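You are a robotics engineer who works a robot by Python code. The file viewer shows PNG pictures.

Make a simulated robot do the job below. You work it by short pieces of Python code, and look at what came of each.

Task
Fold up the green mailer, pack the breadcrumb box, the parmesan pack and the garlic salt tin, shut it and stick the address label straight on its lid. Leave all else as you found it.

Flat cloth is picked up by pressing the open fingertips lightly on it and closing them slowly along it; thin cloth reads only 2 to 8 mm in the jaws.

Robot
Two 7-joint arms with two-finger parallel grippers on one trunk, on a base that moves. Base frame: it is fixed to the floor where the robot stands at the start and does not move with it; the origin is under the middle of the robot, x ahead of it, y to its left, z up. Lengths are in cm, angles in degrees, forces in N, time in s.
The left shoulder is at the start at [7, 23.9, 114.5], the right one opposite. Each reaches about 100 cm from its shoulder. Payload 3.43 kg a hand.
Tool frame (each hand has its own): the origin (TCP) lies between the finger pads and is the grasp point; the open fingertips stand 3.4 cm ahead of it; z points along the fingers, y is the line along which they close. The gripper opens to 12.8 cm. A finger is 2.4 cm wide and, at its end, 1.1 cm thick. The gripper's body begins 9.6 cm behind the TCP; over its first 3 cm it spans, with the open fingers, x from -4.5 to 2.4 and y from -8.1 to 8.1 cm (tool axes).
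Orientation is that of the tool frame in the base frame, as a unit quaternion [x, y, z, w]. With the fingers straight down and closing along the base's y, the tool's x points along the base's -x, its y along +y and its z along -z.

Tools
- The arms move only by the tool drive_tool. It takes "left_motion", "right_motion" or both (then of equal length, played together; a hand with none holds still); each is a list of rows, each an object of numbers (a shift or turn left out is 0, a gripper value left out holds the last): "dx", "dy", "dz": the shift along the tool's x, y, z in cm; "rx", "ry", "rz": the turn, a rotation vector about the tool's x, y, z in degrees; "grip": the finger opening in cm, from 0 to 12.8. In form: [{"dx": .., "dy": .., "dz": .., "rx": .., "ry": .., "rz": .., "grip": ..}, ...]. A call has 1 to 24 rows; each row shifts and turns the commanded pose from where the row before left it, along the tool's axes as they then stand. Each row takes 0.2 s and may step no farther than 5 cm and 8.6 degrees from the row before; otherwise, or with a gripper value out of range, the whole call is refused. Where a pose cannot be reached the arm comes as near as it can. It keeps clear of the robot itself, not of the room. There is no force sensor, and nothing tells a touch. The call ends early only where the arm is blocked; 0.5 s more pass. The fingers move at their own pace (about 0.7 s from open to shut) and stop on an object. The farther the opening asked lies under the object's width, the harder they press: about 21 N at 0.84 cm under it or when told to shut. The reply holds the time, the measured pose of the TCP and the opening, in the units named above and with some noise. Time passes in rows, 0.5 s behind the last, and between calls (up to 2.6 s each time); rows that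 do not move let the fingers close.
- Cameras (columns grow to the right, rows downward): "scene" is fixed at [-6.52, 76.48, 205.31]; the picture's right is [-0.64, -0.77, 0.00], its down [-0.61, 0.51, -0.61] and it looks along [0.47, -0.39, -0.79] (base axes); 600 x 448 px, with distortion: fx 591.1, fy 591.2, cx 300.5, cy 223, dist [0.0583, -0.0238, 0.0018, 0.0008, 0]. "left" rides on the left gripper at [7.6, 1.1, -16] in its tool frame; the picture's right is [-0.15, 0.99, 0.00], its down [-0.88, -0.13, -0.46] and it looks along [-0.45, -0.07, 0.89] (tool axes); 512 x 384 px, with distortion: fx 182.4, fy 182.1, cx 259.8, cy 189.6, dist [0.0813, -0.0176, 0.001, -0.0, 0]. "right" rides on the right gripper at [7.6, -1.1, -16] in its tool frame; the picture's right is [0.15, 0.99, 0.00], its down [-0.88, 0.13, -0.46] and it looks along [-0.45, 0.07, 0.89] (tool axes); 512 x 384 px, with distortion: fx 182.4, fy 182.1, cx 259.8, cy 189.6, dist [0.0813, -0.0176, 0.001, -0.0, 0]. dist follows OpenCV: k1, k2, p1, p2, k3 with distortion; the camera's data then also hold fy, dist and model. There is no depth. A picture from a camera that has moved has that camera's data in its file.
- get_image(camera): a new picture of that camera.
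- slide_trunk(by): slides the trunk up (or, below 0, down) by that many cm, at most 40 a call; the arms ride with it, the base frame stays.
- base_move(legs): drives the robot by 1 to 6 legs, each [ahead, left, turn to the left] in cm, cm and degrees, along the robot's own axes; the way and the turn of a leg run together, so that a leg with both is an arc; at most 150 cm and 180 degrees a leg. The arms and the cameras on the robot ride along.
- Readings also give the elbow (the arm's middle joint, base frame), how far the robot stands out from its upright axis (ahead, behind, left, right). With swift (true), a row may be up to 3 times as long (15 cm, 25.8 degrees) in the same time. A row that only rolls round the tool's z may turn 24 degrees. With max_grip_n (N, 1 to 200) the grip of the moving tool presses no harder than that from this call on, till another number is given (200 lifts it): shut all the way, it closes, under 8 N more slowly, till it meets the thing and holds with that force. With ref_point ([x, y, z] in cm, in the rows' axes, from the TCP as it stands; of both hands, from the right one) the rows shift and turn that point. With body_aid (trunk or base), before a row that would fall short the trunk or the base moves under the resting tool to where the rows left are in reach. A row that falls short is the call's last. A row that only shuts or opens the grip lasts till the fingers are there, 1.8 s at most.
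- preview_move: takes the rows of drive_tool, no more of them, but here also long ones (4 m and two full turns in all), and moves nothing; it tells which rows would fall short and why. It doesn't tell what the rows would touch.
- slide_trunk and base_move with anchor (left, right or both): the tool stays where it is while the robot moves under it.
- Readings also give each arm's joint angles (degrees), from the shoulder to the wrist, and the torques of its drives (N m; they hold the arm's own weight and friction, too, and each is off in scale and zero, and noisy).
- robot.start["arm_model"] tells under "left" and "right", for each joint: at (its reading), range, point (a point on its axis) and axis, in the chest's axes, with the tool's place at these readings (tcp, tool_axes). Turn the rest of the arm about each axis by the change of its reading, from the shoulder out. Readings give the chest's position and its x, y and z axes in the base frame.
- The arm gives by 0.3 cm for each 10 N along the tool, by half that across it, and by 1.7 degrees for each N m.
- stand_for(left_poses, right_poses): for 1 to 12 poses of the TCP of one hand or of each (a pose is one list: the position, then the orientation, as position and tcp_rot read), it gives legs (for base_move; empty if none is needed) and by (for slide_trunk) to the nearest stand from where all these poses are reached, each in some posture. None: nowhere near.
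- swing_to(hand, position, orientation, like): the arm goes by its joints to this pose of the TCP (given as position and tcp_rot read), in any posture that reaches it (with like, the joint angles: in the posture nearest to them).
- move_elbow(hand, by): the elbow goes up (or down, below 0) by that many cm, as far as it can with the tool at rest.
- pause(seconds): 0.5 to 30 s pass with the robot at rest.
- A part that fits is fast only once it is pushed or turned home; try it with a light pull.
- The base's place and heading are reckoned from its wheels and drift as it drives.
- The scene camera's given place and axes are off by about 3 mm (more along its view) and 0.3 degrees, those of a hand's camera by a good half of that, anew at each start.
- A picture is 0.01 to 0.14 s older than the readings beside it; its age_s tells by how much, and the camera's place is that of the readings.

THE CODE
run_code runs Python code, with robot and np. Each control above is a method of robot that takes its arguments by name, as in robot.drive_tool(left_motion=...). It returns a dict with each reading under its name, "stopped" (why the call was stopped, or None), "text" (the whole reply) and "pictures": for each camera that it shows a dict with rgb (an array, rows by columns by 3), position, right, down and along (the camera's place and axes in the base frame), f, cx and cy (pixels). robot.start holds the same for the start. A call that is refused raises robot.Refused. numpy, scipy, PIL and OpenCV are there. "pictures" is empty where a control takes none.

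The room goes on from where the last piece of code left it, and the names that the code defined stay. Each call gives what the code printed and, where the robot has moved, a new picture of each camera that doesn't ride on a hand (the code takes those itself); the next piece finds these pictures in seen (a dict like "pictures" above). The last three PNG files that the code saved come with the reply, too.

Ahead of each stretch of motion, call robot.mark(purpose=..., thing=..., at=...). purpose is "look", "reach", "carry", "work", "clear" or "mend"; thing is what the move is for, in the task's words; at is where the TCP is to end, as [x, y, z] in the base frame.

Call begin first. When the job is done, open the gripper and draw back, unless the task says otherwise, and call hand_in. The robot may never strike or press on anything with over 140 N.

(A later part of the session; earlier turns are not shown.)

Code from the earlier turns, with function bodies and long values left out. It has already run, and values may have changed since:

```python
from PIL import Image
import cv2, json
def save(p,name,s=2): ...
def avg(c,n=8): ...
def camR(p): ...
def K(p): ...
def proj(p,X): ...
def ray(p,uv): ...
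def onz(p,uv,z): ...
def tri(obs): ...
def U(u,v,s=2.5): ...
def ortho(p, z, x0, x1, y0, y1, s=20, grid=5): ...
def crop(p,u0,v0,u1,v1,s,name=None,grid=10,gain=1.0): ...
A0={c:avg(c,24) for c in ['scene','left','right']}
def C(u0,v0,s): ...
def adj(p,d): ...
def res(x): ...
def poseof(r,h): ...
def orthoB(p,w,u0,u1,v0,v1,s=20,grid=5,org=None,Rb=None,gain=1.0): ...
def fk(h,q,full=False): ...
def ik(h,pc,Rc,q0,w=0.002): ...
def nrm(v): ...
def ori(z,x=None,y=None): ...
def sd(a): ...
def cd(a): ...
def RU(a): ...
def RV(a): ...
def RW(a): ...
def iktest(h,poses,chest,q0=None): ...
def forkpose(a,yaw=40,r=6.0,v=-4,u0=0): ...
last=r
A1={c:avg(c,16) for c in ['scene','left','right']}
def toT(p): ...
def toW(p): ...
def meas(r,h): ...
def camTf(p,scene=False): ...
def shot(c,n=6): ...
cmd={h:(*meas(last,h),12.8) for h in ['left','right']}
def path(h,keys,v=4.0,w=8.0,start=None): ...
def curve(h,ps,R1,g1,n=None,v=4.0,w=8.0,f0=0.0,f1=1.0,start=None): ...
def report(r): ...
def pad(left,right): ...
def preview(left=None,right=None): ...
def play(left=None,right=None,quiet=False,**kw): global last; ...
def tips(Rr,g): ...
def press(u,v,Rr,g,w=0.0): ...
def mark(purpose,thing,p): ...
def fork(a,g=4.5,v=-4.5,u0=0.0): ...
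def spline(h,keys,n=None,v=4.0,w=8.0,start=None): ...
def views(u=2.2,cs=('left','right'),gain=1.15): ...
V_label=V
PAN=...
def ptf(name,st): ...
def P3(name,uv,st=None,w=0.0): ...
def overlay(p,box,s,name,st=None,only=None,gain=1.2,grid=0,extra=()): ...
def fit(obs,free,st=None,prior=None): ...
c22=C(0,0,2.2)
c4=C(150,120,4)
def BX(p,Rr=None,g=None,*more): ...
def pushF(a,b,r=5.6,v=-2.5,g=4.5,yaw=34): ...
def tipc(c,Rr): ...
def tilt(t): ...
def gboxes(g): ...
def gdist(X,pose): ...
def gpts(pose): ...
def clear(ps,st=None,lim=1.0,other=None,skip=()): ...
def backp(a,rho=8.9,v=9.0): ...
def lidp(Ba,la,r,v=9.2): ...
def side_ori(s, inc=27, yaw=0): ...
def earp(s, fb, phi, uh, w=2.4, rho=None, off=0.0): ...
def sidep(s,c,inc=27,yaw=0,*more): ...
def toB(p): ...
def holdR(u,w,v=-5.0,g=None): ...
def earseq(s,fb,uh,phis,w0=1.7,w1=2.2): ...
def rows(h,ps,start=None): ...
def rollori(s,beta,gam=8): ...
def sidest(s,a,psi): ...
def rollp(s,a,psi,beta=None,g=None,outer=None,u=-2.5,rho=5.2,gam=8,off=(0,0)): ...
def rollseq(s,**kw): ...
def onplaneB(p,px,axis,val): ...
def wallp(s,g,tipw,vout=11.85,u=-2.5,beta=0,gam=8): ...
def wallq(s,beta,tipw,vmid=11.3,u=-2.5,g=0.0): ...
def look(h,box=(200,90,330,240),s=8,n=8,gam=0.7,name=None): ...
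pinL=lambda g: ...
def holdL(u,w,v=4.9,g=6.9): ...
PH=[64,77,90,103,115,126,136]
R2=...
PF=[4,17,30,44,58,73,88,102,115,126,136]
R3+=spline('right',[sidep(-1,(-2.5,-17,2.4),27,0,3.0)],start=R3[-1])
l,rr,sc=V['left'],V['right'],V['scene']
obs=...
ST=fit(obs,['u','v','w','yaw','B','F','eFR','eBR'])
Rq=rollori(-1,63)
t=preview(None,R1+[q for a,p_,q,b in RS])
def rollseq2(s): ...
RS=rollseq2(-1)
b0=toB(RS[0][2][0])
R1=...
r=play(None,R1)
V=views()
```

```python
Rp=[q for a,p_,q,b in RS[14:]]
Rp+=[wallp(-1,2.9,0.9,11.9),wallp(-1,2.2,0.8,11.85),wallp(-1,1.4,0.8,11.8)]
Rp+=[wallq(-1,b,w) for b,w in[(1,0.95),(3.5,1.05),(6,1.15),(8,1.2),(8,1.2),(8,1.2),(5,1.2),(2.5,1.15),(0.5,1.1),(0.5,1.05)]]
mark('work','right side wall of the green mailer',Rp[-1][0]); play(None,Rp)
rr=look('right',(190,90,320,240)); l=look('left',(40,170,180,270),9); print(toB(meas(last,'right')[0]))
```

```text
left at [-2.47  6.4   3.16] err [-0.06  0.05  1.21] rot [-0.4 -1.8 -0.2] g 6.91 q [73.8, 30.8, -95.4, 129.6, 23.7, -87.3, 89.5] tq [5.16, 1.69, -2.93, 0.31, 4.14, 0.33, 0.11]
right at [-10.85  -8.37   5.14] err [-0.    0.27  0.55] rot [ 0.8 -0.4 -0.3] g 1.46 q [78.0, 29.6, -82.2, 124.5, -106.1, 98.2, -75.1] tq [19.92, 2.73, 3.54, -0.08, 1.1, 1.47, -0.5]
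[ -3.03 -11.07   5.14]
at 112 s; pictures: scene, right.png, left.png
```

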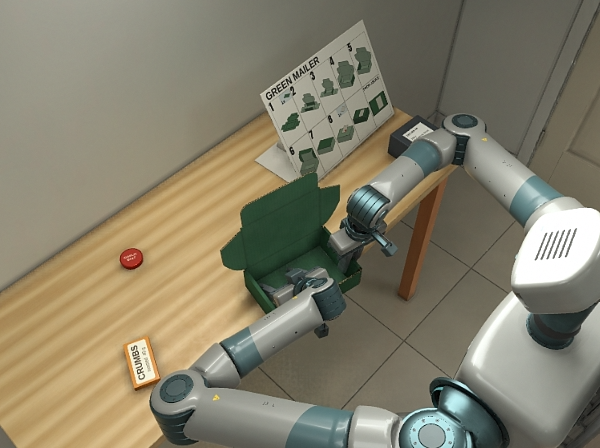

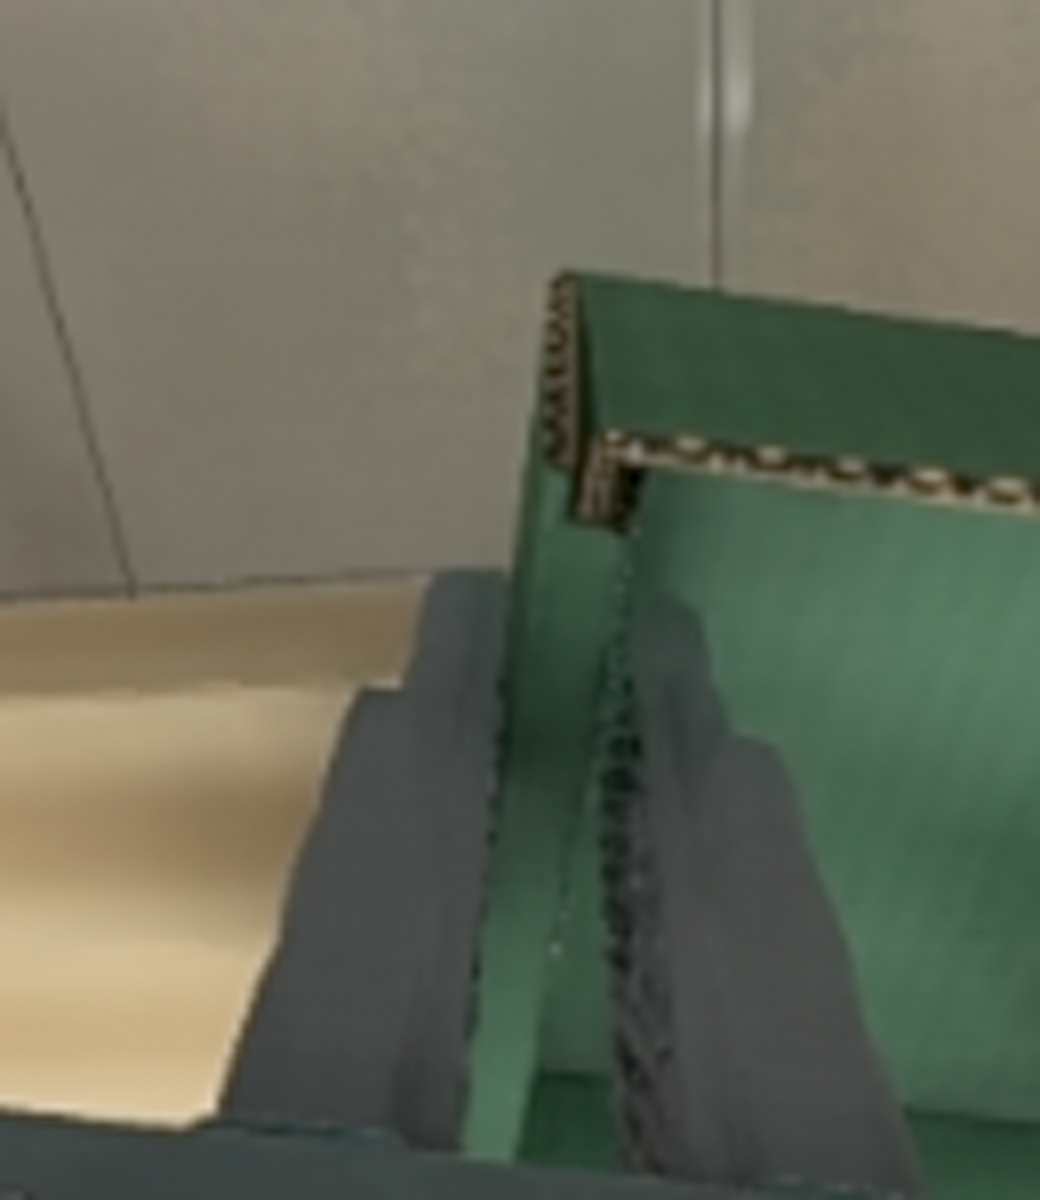

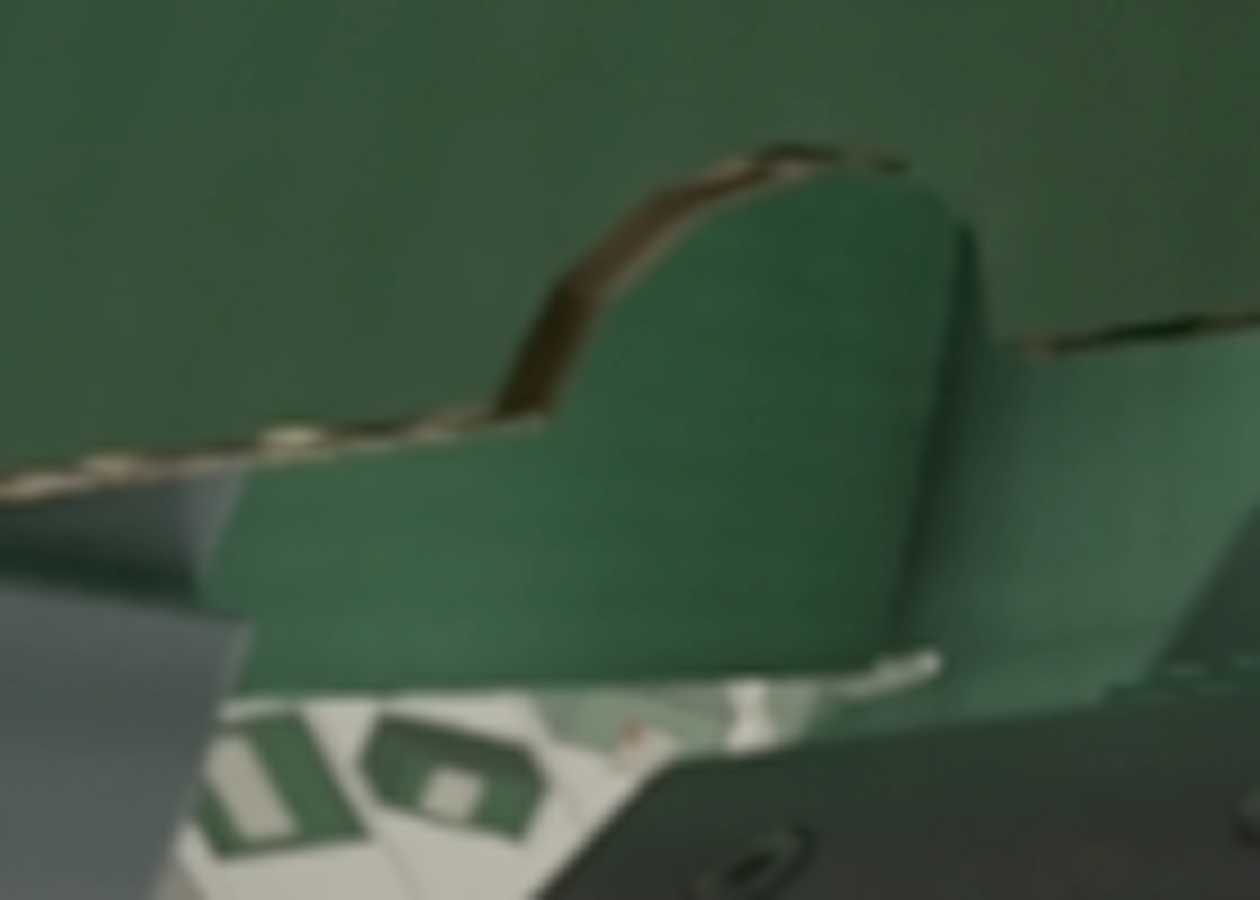

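```python
Rp=[wallq(-1,b,w,vmid=11.4) for b,w in[(1,1.5),(3,1.8),(5.5,1.9),(7.5,1.95),(7.5,1.95),(7.5,1.95),(5,1.9),(2.5,1.85),(0.5,1.8),(0.5,1.75)]]
mark('work','right side wall of the green mailer',Rp[-1][0]); play(None,Rp)
rr=look('right',(190,90,320,240)); l=look('left',(40,170,180,270),9); print(toB(meas(last,'right')[0]))
```

```text
left at [-2.34  6.28  3.2 ] err [ 0.08 -0.06  1.25] rot [-0.4 -1.8 -0.2] g 6.89 q [73.8, 30.8, -95.4, 129.7, 23.7, -87.3, 89.5] tq [4.81, 1.3, -3.8, 0.75, 4.31, 0.35, 0.11]
right at [-10.97  -8.68   5.33] err [-0.11  0.05  0.04] rot [-0.4 -0.1  0.2] g 0.88 q [78.3, 29.5, -82.4, 124.5, -105.5, 99.2, -75.3] tq [26.14, -0.6, 10.4, 0.96, -0.05, -0.32, -0.47]
[ -3.09 -11.41   5.33]
at 114 s; pictures: scene, right.png, left.png
```

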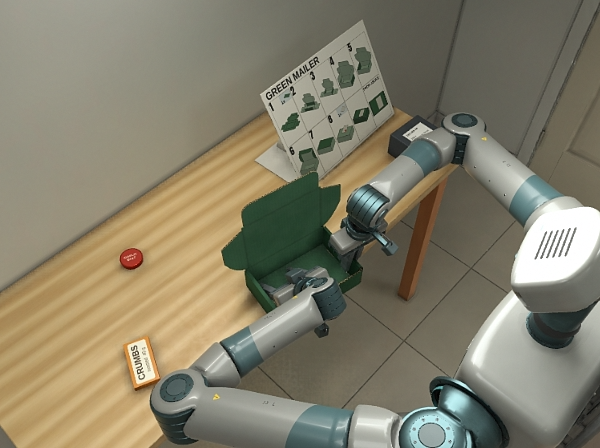

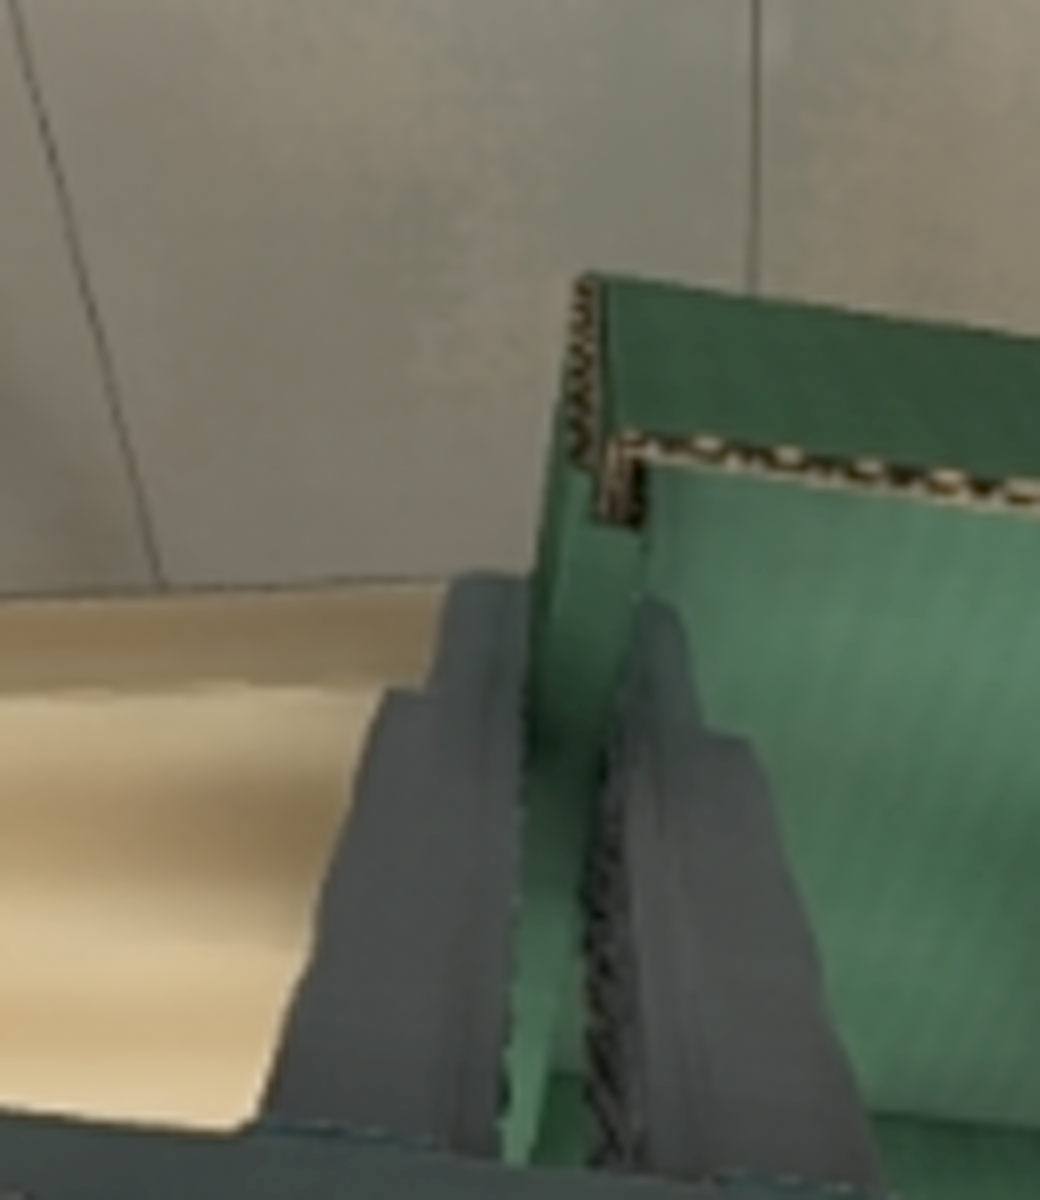

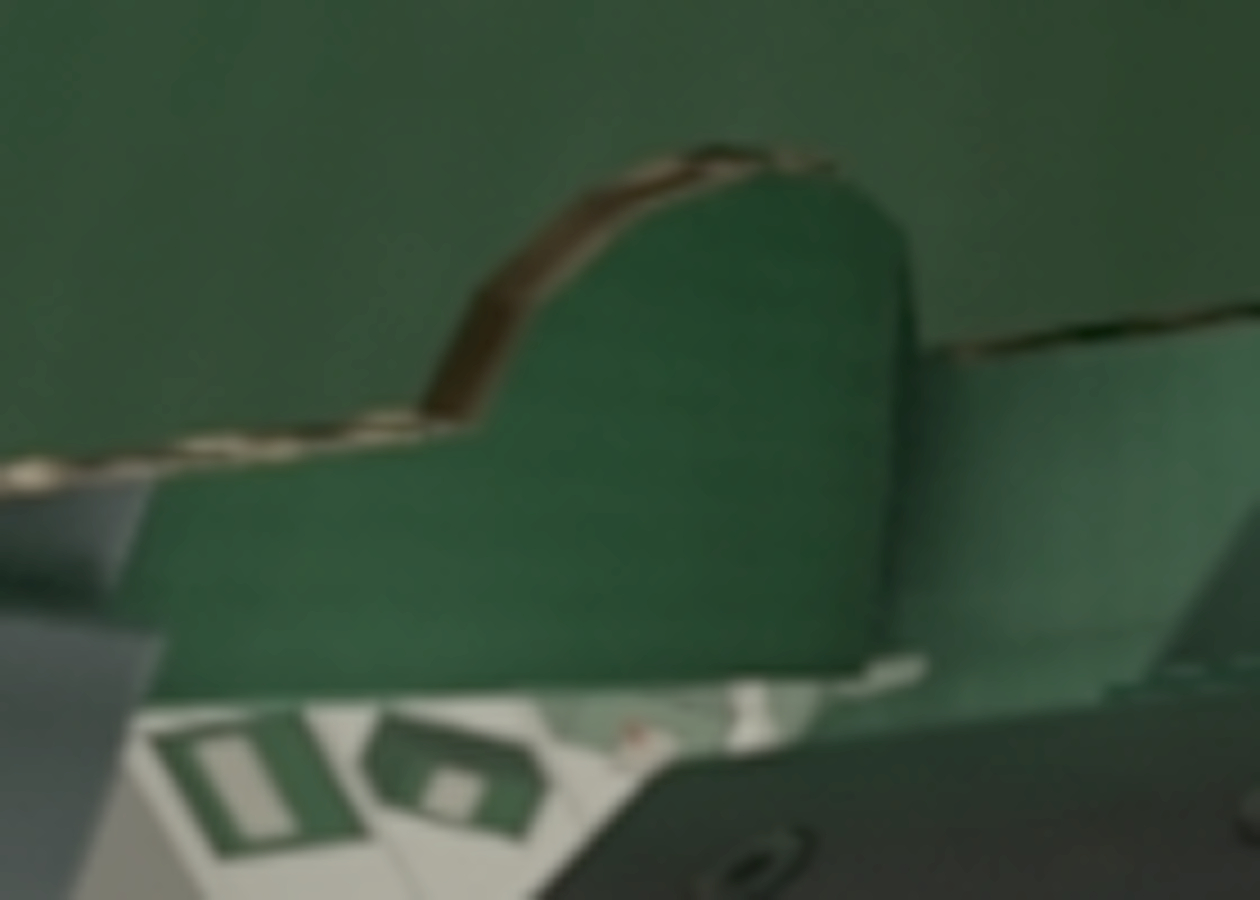

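```python
Rp=[wallq(-1,0.3,w,vmid=11.42) for w in (1.7,1.7,1.5,1.2,0.9,0.65,0.65)]
mark('work','right side wall of the green mailer',Rp[-1][0]); play(None,Rp,max_grip_n=10)
rr=look('right',(190,90,320,240)); l=look('left',(40,170,180,270),9); print(toB(meas(last,'right')[0]))
```

```text
left at [-2.48  6.23  3.16] err [-0.07 -0.12  1.21] rot [-0.4 -1.8 -0.2] g 6.89 q [73.8, 30.8, -95.4, 129.5, 23.6, -87.1, 89.4] tq [5.99, 2.33, -3.61, 1.0, 4.28, 0.19, 0.15]
right at [-10.94  -8.71   5.  ] err [-0.08  0.03  0.81] rot [-0.2 -0.5  0.1] g 0.95 q [78.0, 29.5, -82.7, 124.4, -106.2, 99.0, -75.4] tq [17.98, 0.09, 5.17, -0.26, -0.03, -1.34, -0.47]
[ -3.05 -11.42   5.  ]
at 116 s; pictures: scene, right.png, left.png
```

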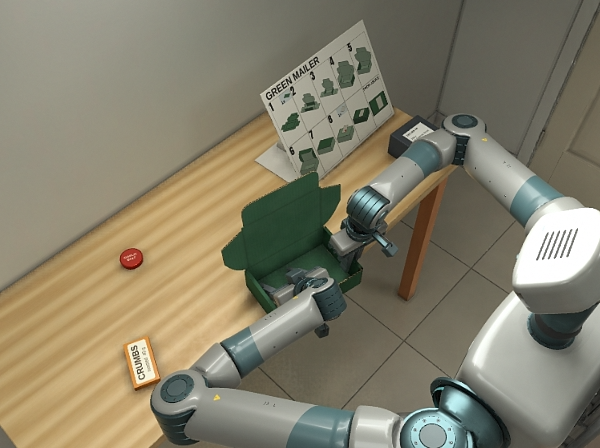

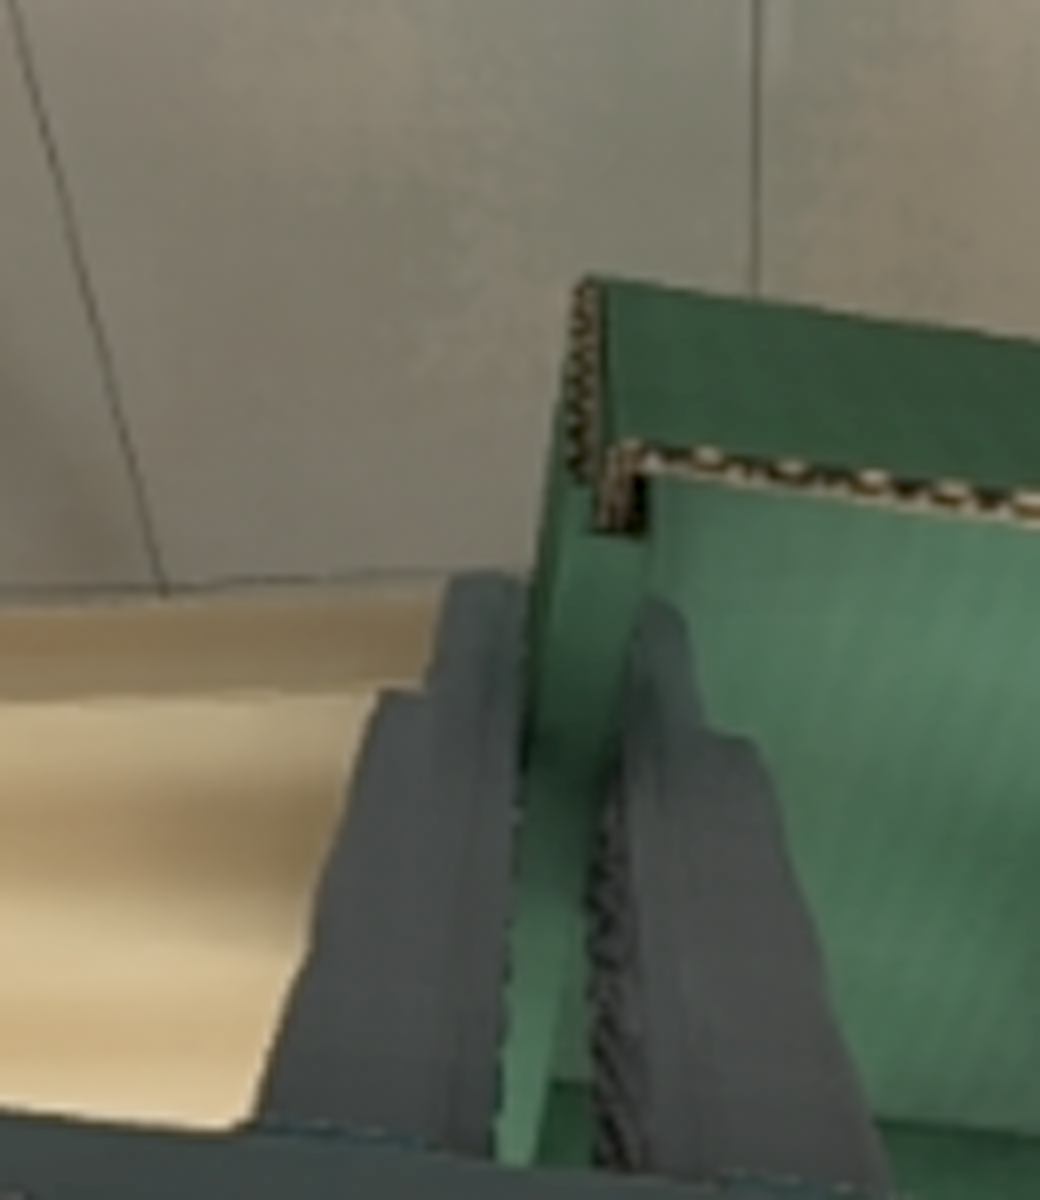

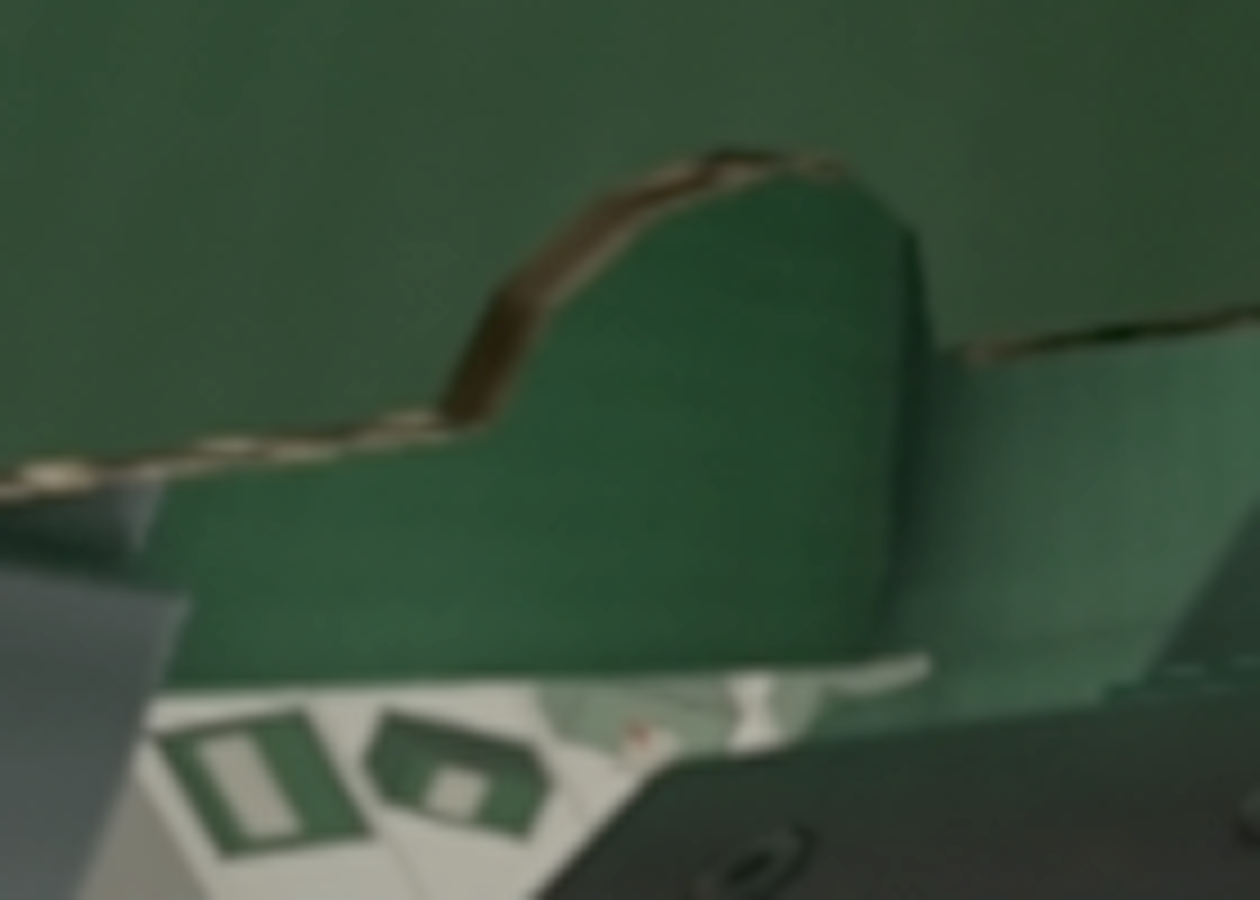

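```python
Sx=V_label['scene']; L0=camTf(A0['left']); R0=camTf(A0['right']); L1c=camTf(A1['left']); R1c=camTf(A1['right'])
a=crop(Sx,112,325,172,397,9,None,gain=1.1); b=crop(L0,390,142,462,214,9,None,gain=1.1)
Image.fromarray(np.hstack([a,b])).save('a.png')
a=crop(Sx,368,158,416,206,12,None,gain=1.1); b=crop(R0,178,170,238,218,12,None,gain=1.1)
Image.fromarray(np.hstack([a,b])).save('b.png')
a=crop(Sx,380,108,460,178,10,None,gain=1.2); b=crop(R0,75,165,150,235,10,None,gain=1.2)
Image.fromarray(np.hstack([a,b])).save('c.png')
```

```text
at 116 s; pictures: a.png, b.png, c.png
```

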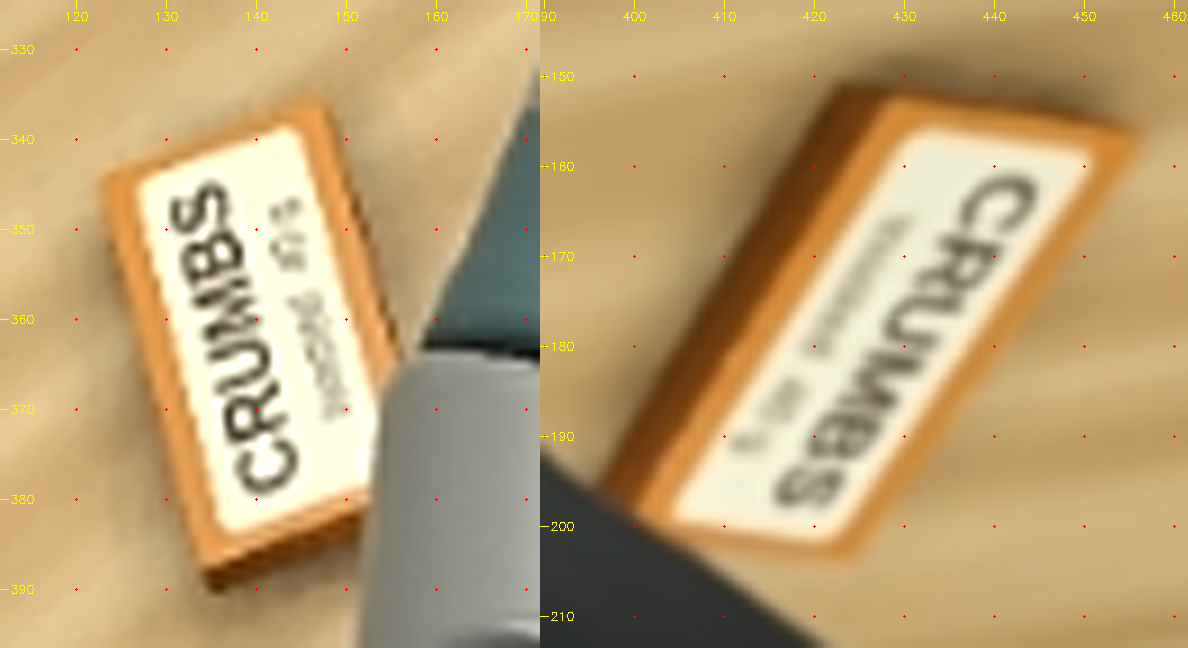

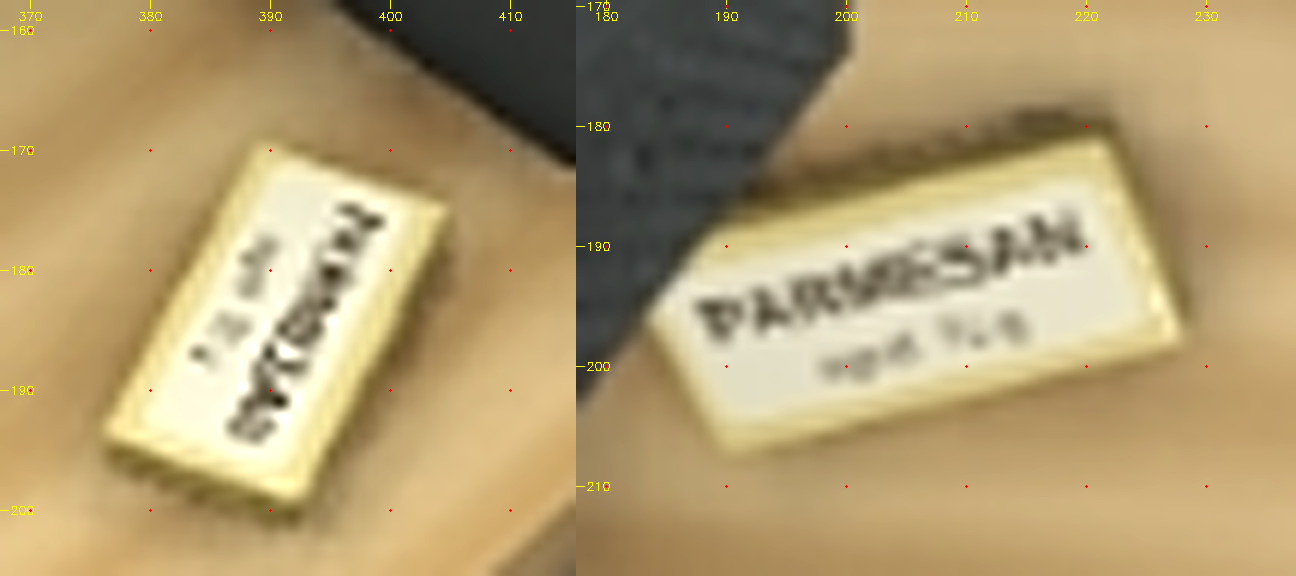

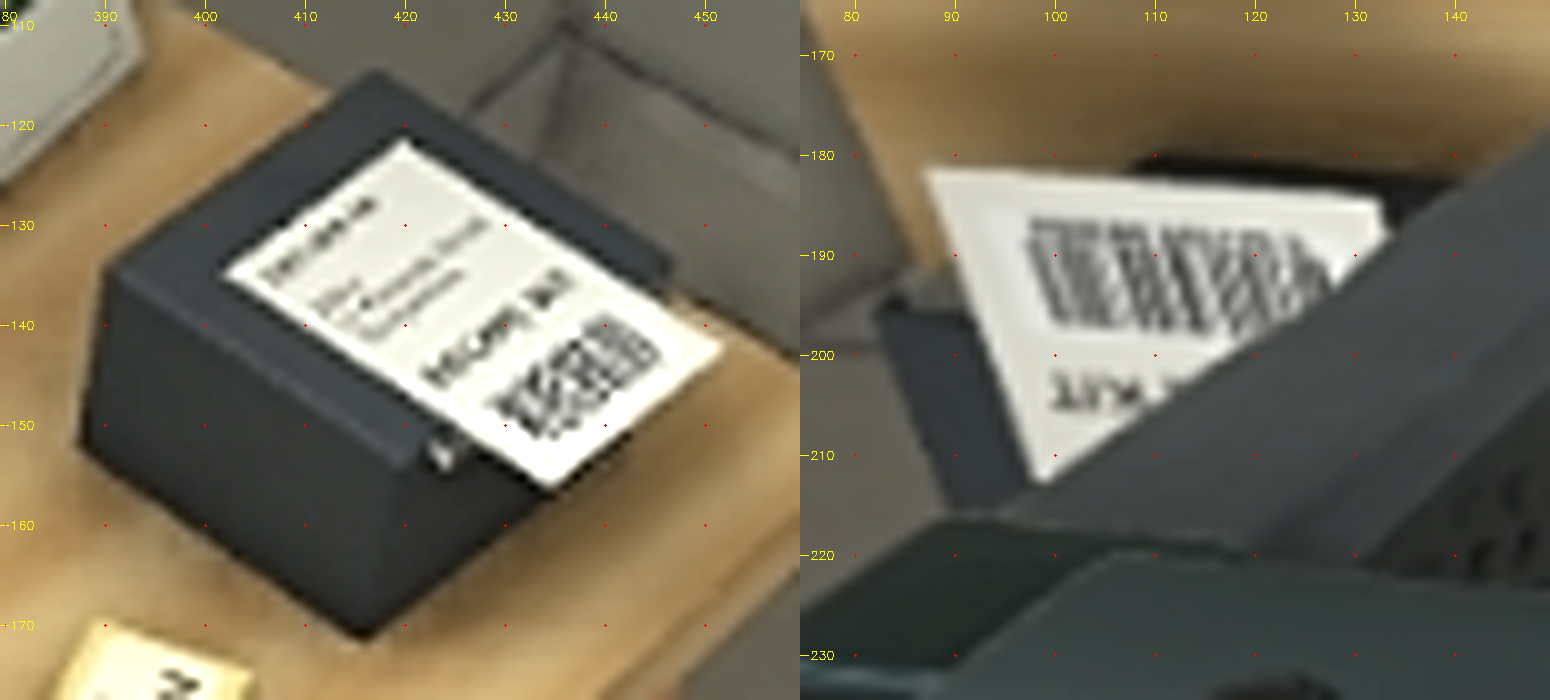

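```python
import inspect
ST.update(oR=90,sR=90,iR=90,eFR=90,eBR=90)
print(ST)
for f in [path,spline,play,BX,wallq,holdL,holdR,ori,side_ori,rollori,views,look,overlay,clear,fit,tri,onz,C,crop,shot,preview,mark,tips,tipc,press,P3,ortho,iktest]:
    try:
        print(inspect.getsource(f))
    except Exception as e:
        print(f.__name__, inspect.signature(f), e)
print(cmd)
V=views()
```

```text
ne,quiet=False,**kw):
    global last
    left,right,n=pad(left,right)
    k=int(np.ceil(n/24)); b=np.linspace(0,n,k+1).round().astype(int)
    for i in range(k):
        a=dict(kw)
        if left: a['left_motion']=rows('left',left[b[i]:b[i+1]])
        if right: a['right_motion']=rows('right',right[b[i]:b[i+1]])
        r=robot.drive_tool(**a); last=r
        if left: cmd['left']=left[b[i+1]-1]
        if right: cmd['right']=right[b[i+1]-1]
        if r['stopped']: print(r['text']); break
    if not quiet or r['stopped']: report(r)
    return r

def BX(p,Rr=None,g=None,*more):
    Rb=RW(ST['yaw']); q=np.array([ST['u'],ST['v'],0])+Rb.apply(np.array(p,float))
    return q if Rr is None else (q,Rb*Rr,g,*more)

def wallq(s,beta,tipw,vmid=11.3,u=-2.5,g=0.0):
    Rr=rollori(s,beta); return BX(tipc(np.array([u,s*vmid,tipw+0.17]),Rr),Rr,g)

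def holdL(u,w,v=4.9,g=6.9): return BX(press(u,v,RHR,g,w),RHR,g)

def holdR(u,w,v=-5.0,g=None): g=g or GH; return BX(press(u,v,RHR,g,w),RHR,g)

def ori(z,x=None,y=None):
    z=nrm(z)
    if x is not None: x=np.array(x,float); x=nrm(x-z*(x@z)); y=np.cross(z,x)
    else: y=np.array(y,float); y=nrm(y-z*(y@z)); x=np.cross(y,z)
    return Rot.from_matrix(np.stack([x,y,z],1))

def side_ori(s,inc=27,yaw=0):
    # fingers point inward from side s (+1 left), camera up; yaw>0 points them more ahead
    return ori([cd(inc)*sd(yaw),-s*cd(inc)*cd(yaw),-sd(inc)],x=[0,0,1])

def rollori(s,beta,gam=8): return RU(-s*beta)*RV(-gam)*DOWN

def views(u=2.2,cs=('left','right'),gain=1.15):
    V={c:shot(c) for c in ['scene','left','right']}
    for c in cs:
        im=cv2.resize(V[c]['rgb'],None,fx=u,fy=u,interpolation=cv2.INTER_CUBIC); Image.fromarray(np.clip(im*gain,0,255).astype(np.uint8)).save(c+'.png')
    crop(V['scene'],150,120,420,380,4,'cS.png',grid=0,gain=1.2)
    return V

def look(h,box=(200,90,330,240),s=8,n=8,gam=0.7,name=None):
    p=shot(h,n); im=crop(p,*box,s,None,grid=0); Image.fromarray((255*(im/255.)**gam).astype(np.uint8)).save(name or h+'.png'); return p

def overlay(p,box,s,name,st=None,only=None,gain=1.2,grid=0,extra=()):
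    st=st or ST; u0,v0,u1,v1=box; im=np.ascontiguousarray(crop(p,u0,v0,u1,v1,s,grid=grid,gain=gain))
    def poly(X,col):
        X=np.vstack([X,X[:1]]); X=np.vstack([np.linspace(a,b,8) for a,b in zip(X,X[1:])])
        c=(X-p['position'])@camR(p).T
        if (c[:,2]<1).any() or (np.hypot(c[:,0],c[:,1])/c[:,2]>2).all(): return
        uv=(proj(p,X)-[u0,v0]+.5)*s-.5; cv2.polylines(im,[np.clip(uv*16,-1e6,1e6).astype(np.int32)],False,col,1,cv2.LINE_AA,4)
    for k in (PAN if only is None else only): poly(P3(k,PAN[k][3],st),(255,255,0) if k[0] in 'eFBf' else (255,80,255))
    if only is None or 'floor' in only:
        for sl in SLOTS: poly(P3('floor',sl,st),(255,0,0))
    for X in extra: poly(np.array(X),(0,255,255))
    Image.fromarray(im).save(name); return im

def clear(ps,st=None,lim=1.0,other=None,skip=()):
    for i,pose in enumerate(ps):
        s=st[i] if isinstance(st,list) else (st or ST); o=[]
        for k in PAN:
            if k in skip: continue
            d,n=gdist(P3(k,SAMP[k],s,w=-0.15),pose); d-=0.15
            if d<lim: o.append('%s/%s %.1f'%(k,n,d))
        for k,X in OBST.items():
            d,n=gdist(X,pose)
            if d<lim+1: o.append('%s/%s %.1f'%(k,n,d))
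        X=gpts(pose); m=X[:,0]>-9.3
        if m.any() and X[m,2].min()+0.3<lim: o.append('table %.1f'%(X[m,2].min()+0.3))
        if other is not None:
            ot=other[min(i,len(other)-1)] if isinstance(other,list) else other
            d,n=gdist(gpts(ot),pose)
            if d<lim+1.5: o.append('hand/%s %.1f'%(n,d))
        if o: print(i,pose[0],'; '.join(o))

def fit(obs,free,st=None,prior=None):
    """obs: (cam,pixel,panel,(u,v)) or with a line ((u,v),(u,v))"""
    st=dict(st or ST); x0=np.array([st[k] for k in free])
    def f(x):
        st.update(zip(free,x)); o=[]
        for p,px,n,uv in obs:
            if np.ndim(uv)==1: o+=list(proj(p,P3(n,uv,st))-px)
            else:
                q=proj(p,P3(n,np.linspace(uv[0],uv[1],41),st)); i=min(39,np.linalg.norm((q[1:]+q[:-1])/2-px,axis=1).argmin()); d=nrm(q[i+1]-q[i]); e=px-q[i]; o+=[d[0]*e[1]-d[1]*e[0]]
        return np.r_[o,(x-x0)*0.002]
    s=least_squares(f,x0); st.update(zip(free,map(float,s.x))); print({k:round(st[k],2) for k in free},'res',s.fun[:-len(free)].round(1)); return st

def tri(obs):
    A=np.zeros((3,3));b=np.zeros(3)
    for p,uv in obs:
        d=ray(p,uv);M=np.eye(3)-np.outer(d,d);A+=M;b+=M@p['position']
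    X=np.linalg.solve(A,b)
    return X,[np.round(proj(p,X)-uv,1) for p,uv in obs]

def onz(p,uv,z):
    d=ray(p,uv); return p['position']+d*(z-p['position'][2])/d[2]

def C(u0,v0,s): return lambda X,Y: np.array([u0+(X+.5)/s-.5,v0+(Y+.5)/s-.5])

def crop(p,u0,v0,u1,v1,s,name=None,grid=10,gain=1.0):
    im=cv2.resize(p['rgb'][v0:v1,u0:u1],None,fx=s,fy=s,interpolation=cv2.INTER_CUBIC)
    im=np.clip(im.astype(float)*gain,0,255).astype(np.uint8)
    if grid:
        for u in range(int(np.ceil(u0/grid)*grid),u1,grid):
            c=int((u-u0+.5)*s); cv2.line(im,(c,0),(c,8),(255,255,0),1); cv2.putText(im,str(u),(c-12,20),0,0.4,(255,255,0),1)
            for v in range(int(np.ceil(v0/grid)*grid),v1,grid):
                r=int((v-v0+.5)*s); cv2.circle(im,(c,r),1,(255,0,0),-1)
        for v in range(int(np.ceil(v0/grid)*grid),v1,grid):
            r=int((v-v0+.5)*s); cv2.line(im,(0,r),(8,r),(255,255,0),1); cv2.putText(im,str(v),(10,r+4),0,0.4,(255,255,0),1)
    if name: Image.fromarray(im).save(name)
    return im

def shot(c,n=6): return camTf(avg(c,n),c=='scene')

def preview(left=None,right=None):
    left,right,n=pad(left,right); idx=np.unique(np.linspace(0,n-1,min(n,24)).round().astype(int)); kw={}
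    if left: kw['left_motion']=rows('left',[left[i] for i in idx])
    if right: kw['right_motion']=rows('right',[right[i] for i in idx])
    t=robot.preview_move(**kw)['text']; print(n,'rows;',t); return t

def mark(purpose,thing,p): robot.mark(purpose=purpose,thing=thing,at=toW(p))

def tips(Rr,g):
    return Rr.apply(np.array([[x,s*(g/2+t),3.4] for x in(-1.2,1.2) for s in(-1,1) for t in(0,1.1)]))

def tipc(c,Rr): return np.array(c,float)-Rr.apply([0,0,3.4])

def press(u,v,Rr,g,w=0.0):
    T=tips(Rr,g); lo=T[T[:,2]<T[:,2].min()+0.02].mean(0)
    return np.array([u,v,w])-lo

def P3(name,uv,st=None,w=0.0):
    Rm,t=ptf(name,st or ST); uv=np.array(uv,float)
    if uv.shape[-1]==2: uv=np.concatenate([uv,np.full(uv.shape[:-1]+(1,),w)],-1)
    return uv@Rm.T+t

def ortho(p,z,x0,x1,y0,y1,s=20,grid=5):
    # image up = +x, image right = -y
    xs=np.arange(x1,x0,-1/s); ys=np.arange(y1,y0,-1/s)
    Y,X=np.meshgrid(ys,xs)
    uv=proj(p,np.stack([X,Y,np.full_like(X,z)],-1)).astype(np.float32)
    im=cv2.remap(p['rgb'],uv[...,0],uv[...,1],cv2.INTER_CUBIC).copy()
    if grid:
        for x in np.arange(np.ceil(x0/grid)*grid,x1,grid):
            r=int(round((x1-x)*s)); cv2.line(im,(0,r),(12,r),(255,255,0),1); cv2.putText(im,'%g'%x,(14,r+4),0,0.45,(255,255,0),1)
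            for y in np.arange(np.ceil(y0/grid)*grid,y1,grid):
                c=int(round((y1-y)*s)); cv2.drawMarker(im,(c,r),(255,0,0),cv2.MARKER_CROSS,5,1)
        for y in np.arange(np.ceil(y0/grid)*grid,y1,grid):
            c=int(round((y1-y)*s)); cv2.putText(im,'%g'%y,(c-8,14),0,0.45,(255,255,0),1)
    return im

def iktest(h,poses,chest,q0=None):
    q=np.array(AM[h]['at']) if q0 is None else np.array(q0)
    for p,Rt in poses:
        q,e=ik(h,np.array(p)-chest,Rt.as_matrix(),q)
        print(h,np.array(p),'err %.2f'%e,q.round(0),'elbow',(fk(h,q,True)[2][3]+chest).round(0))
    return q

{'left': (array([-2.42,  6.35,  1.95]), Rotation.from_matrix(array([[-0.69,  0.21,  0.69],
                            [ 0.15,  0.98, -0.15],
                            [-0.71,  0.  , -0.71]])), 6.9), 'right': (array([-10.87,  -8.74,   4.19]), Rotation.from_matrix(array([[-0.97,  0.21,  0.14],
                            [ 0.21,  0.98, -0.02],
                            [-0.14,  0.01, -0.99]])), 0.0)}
at 116 s; pictures: left.png, right.png, cS.png
```

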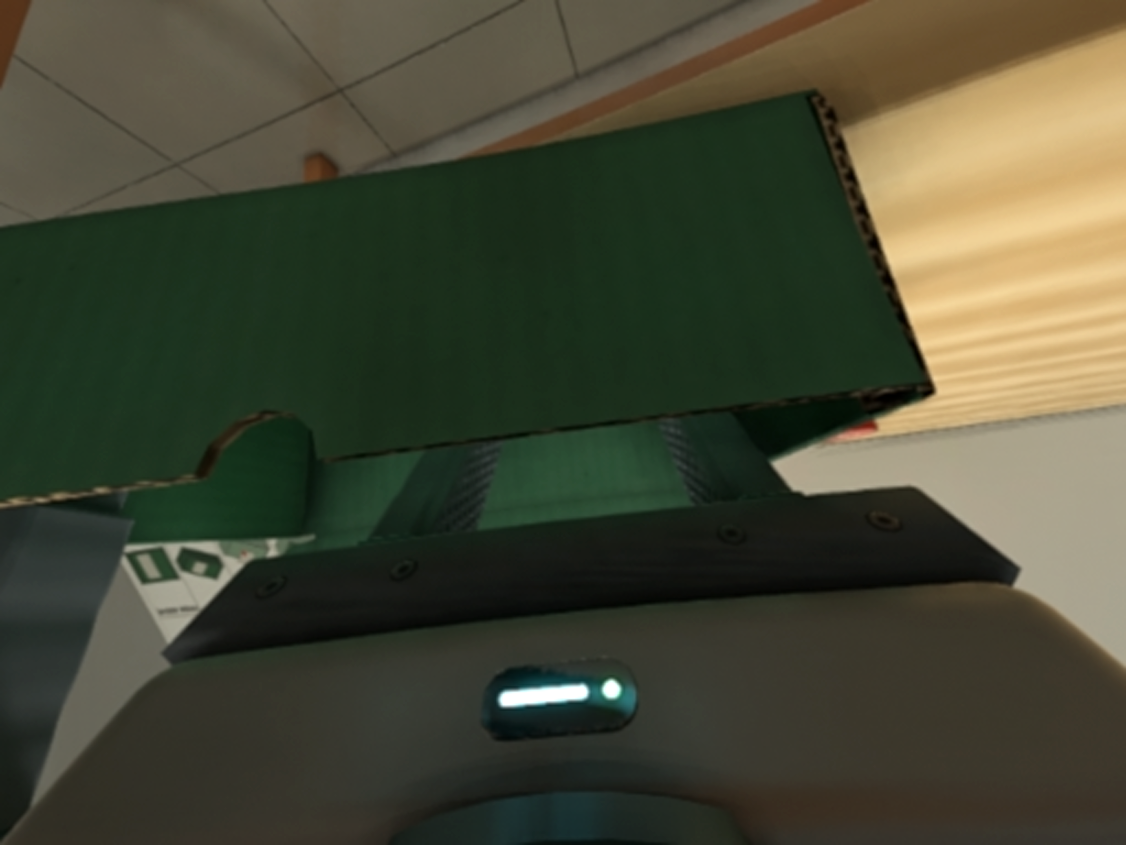

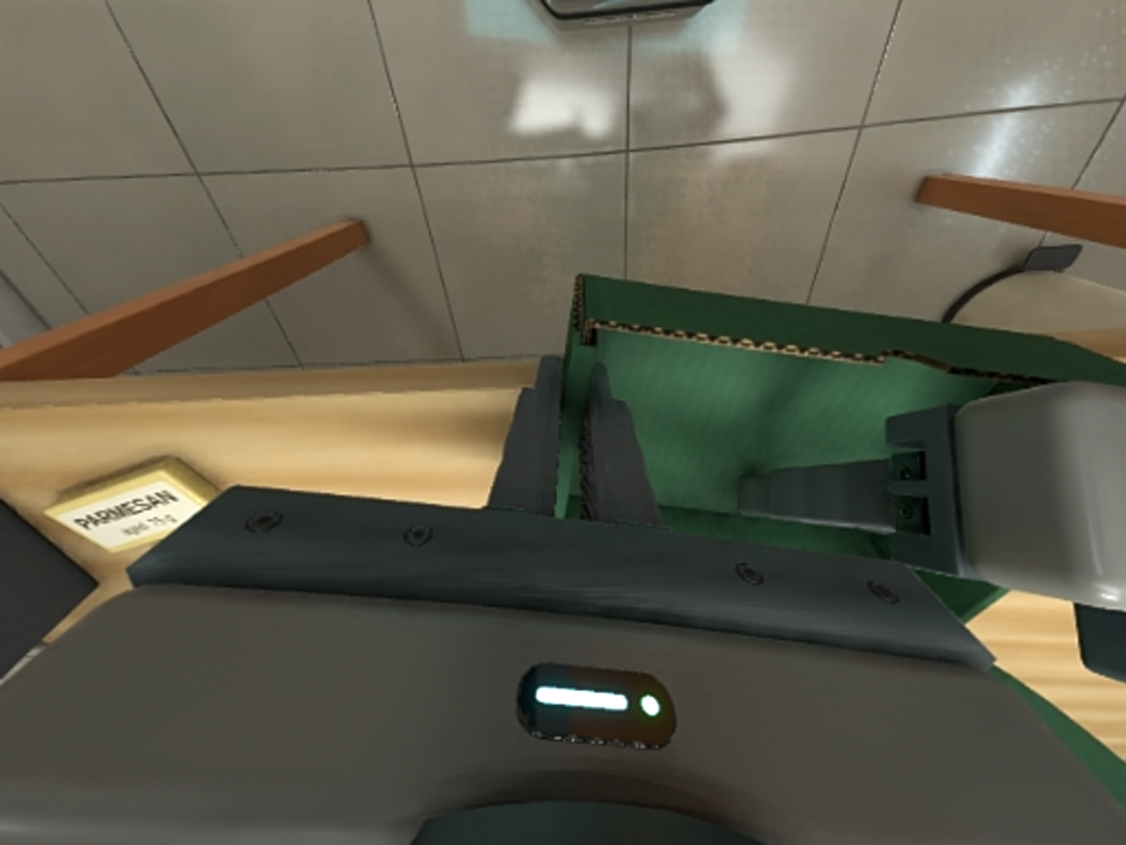

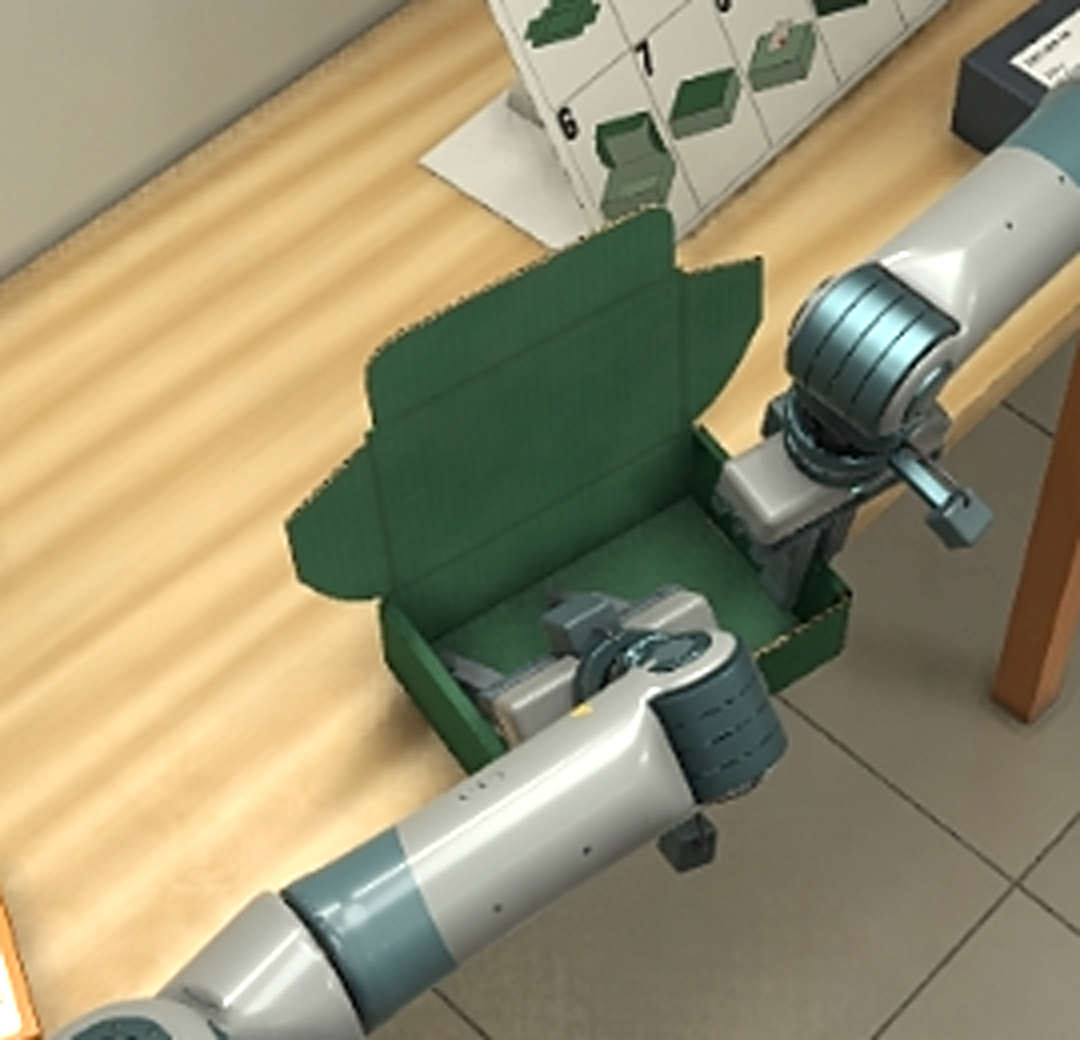

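```python
print(ST)
for k,v in PAN.items(): print(k,v[:3],np.array(v[3]).round(2).tolist())
cs=C(112,325,9); cl=C(390,142,9)
print(tri([(Sx,cs(200,573)),(L0,cl(603,135))]),tri([(Sx,cs(100,180)),(L0,cl(316,563))]))
cs2=C(368,158,12); cr=C(178,170,12)
for a,b in [((303,503),(528,135)),((103,438),(612,343)),((258,140),(155,460))]:
    print(tri([(Sx,cs2(*a)),(R0,cr(*b))]))
cs3=C(380,108,10); cr3=C(75,165,10)
for a,b in [((724,346),(122,168)),((550,490),(580,198))]:
    print(tri([(Sx,cs3(*a)),(R0,cr3(*b))]))
Image.fromarray(cv2.resize(V['scene']['rgb'],None,fx=2,fy=2,interpolation=cv2.INTER_CUBIC)).save('full.png')
Image.fromarray(cv2.resize(Sx['rgb'],None,fx=2,fy=2,interpolation=cv2.INTER_CUBIC)).save('full0.png')
```

```text
{'u': -5.56, 'v': 1.82, 'w': 0, 'yaw': -12.119626605647607, 'pitch': 0, 'roll': 0, 'F': 84.00834346795814, 'B': 85.47803685202503, 'lid': 0.16813938944972964, 'T': 0.0, 'eFL': 90, 'eBL': 90, 'oL': 90, 'sL': 90, 'iL': 90, 'dL': 9.756081482017269, 'eFR': 90, 'eBR': 90, 'oR': 90, 'sR': 90, 'iR': 90, 'dR': 0}
floor (None, None, None) [[-7.4, -11.55], [-7.4, 11.55], [7.4, 11.55], [7.4, -11.55]]
F ('floor', (-7.4, 0), (0, 1)) [[-7.4, -11.25], [-14.15, -11.25], [-14.15, -1.15], [-13.1, 0.0], [-14.15, 1.15], [-14.15, 11.25], [-7.4, 11.25]]
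B ('floor', (7.4, 0), (0, -1)) [[7.4, -11.25], [14.2, -11.25], [14.2, 11.25], [7.4, 11.25]]
lid ('B', (14.2, 0), (0, -1)) [[14.2, -10.45], [28.55, -10.45], [28.55, 10.45], [14.2, 10.45]]
T ('lid', (28.55, 0), (0, -1)) [[28.55, -10.0], [33.0, -10.0], [34.25, -9.3], [34.8, -8.0], [34.8, 8.0], [34.25, 9.3], [33.0, 10.0], [28.55, 10.0]]
eFL ('F', (0, 11.25), (1, 0)) [[-7.65, 11.25], [-7.75, 18.2], [-12.4, 18.2], [-13.66, 15.8], [-14.05, 11.25]]
eBL ('B', (0, 11.25), (1, 0)) [[7.65, 11.25], [7.75, 18.2], [12.4, 18.2], [13.66, 15.8], [14.05, 11.25]]
oL ('floor', (0, 11.55), (1, 0)) [[-7.45, 11.55], [-7.45, 18.35], [7.45, 18.35], [7.45, 11.55]]
sL ('oL', (0, 18.38), (1, 0)) [[-7.1, 18.38], [-7.1, 19.01], [7.1, 19.01], [7.1, 18.38]]
iL ('sL', (0, 19.01), (1, 0)) [[-7.1, 19.01], [-6.8, 25.65], [-5.2, 25.65], [-5.0, 25.95], [-2.8, 25.95], [-2.6, 25.65], [2.6, 25.65], [2.8, 25.95], [5.0, 25.95], [5.2, 25.65], [6.8, 25.65], [7.1, 19.01]]
dL ('lid', (0, 10.45), (1, 0)) [[14.4, 10.45], [15.1, 12.3], [16.9, 14.2], [20.3, 16.4], [25.85, 16.4], [28.0, 10.45]]
eFR ('F', (0, -11.25), (-1, 0)) [[-7.65, -11.25], [-7.75, -18.2], [-12.4, -18.2], [-13.66, -15.8], [-14.05, -11.25]]
eBR ('B', (0, -11.25), (-1, 0)) [[7.65, -11.25], [7.75, -18.2], [12.4, -18.2], [13.66, -15.8], [14.05, -11.25]]
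oR ('floor', (0, -11.55), (-1, 0)) [[-7.45, -11.55], [-7.45, -18.35], [7.45, -18.35], [7.45, -11.55]]
sR ('oR', (0, -18.38), (-1, 0)) [[-7.1, -18.38], [-7.1, -19.01], [7.1, -19.01], [7.1, -18.38]]
iR ('sR', (0, -19.01), (-1, 0)) [[-7.1, -19.01], [-6.8, -25.65], [-5.2, -25.65], [-5.0, -25.95], [-2.8, -25.95], [-2.6, -25.65], [2.6, -25.65], [2.8, -25.95], [5.0, -25.95], [5.2, -25.65], [6.8, -25.65], [7.1, -19.01]]
dR ('lid', (0, -10.45), (-1, 0)) [[14.4, -10.45], [15.1, -12.3], [16.9, -14.2], [20.3, -16.4], [25.85, -16.4], [28.0, -10.45]]
(array([ 2.41, 45.58,  1.39]), [array([-0. , -0.1]), array([-0. , -0.1])]) (array([12.28, 41.22,  1.62]), [array([-0.1, -0.1]), array([-0. , -0.1])])
(array([ -5.07, -34.19,   0.72]), [array([0.1, 0.1]), array([-0. ,  0.1])])
(array([ -0.44, -32.81,   0.46]), [array([-0.1, -0.1]), array([ 0. , -0.1])])
(array([  2.52, -42.16,   0.78]), [array([0., 0.]), array([-0. ,  0.1])])
(array([ -5.26, -60.43,   3.63]), [array([ 0.1, -0.3]), array([ 0.5, -0.1])])
(array([ -5.97, -50.37,   5.76]), [array([-0., -0.]), array([ 0., -0.])])
at 116 s; pictures: full.png, full0.png
```

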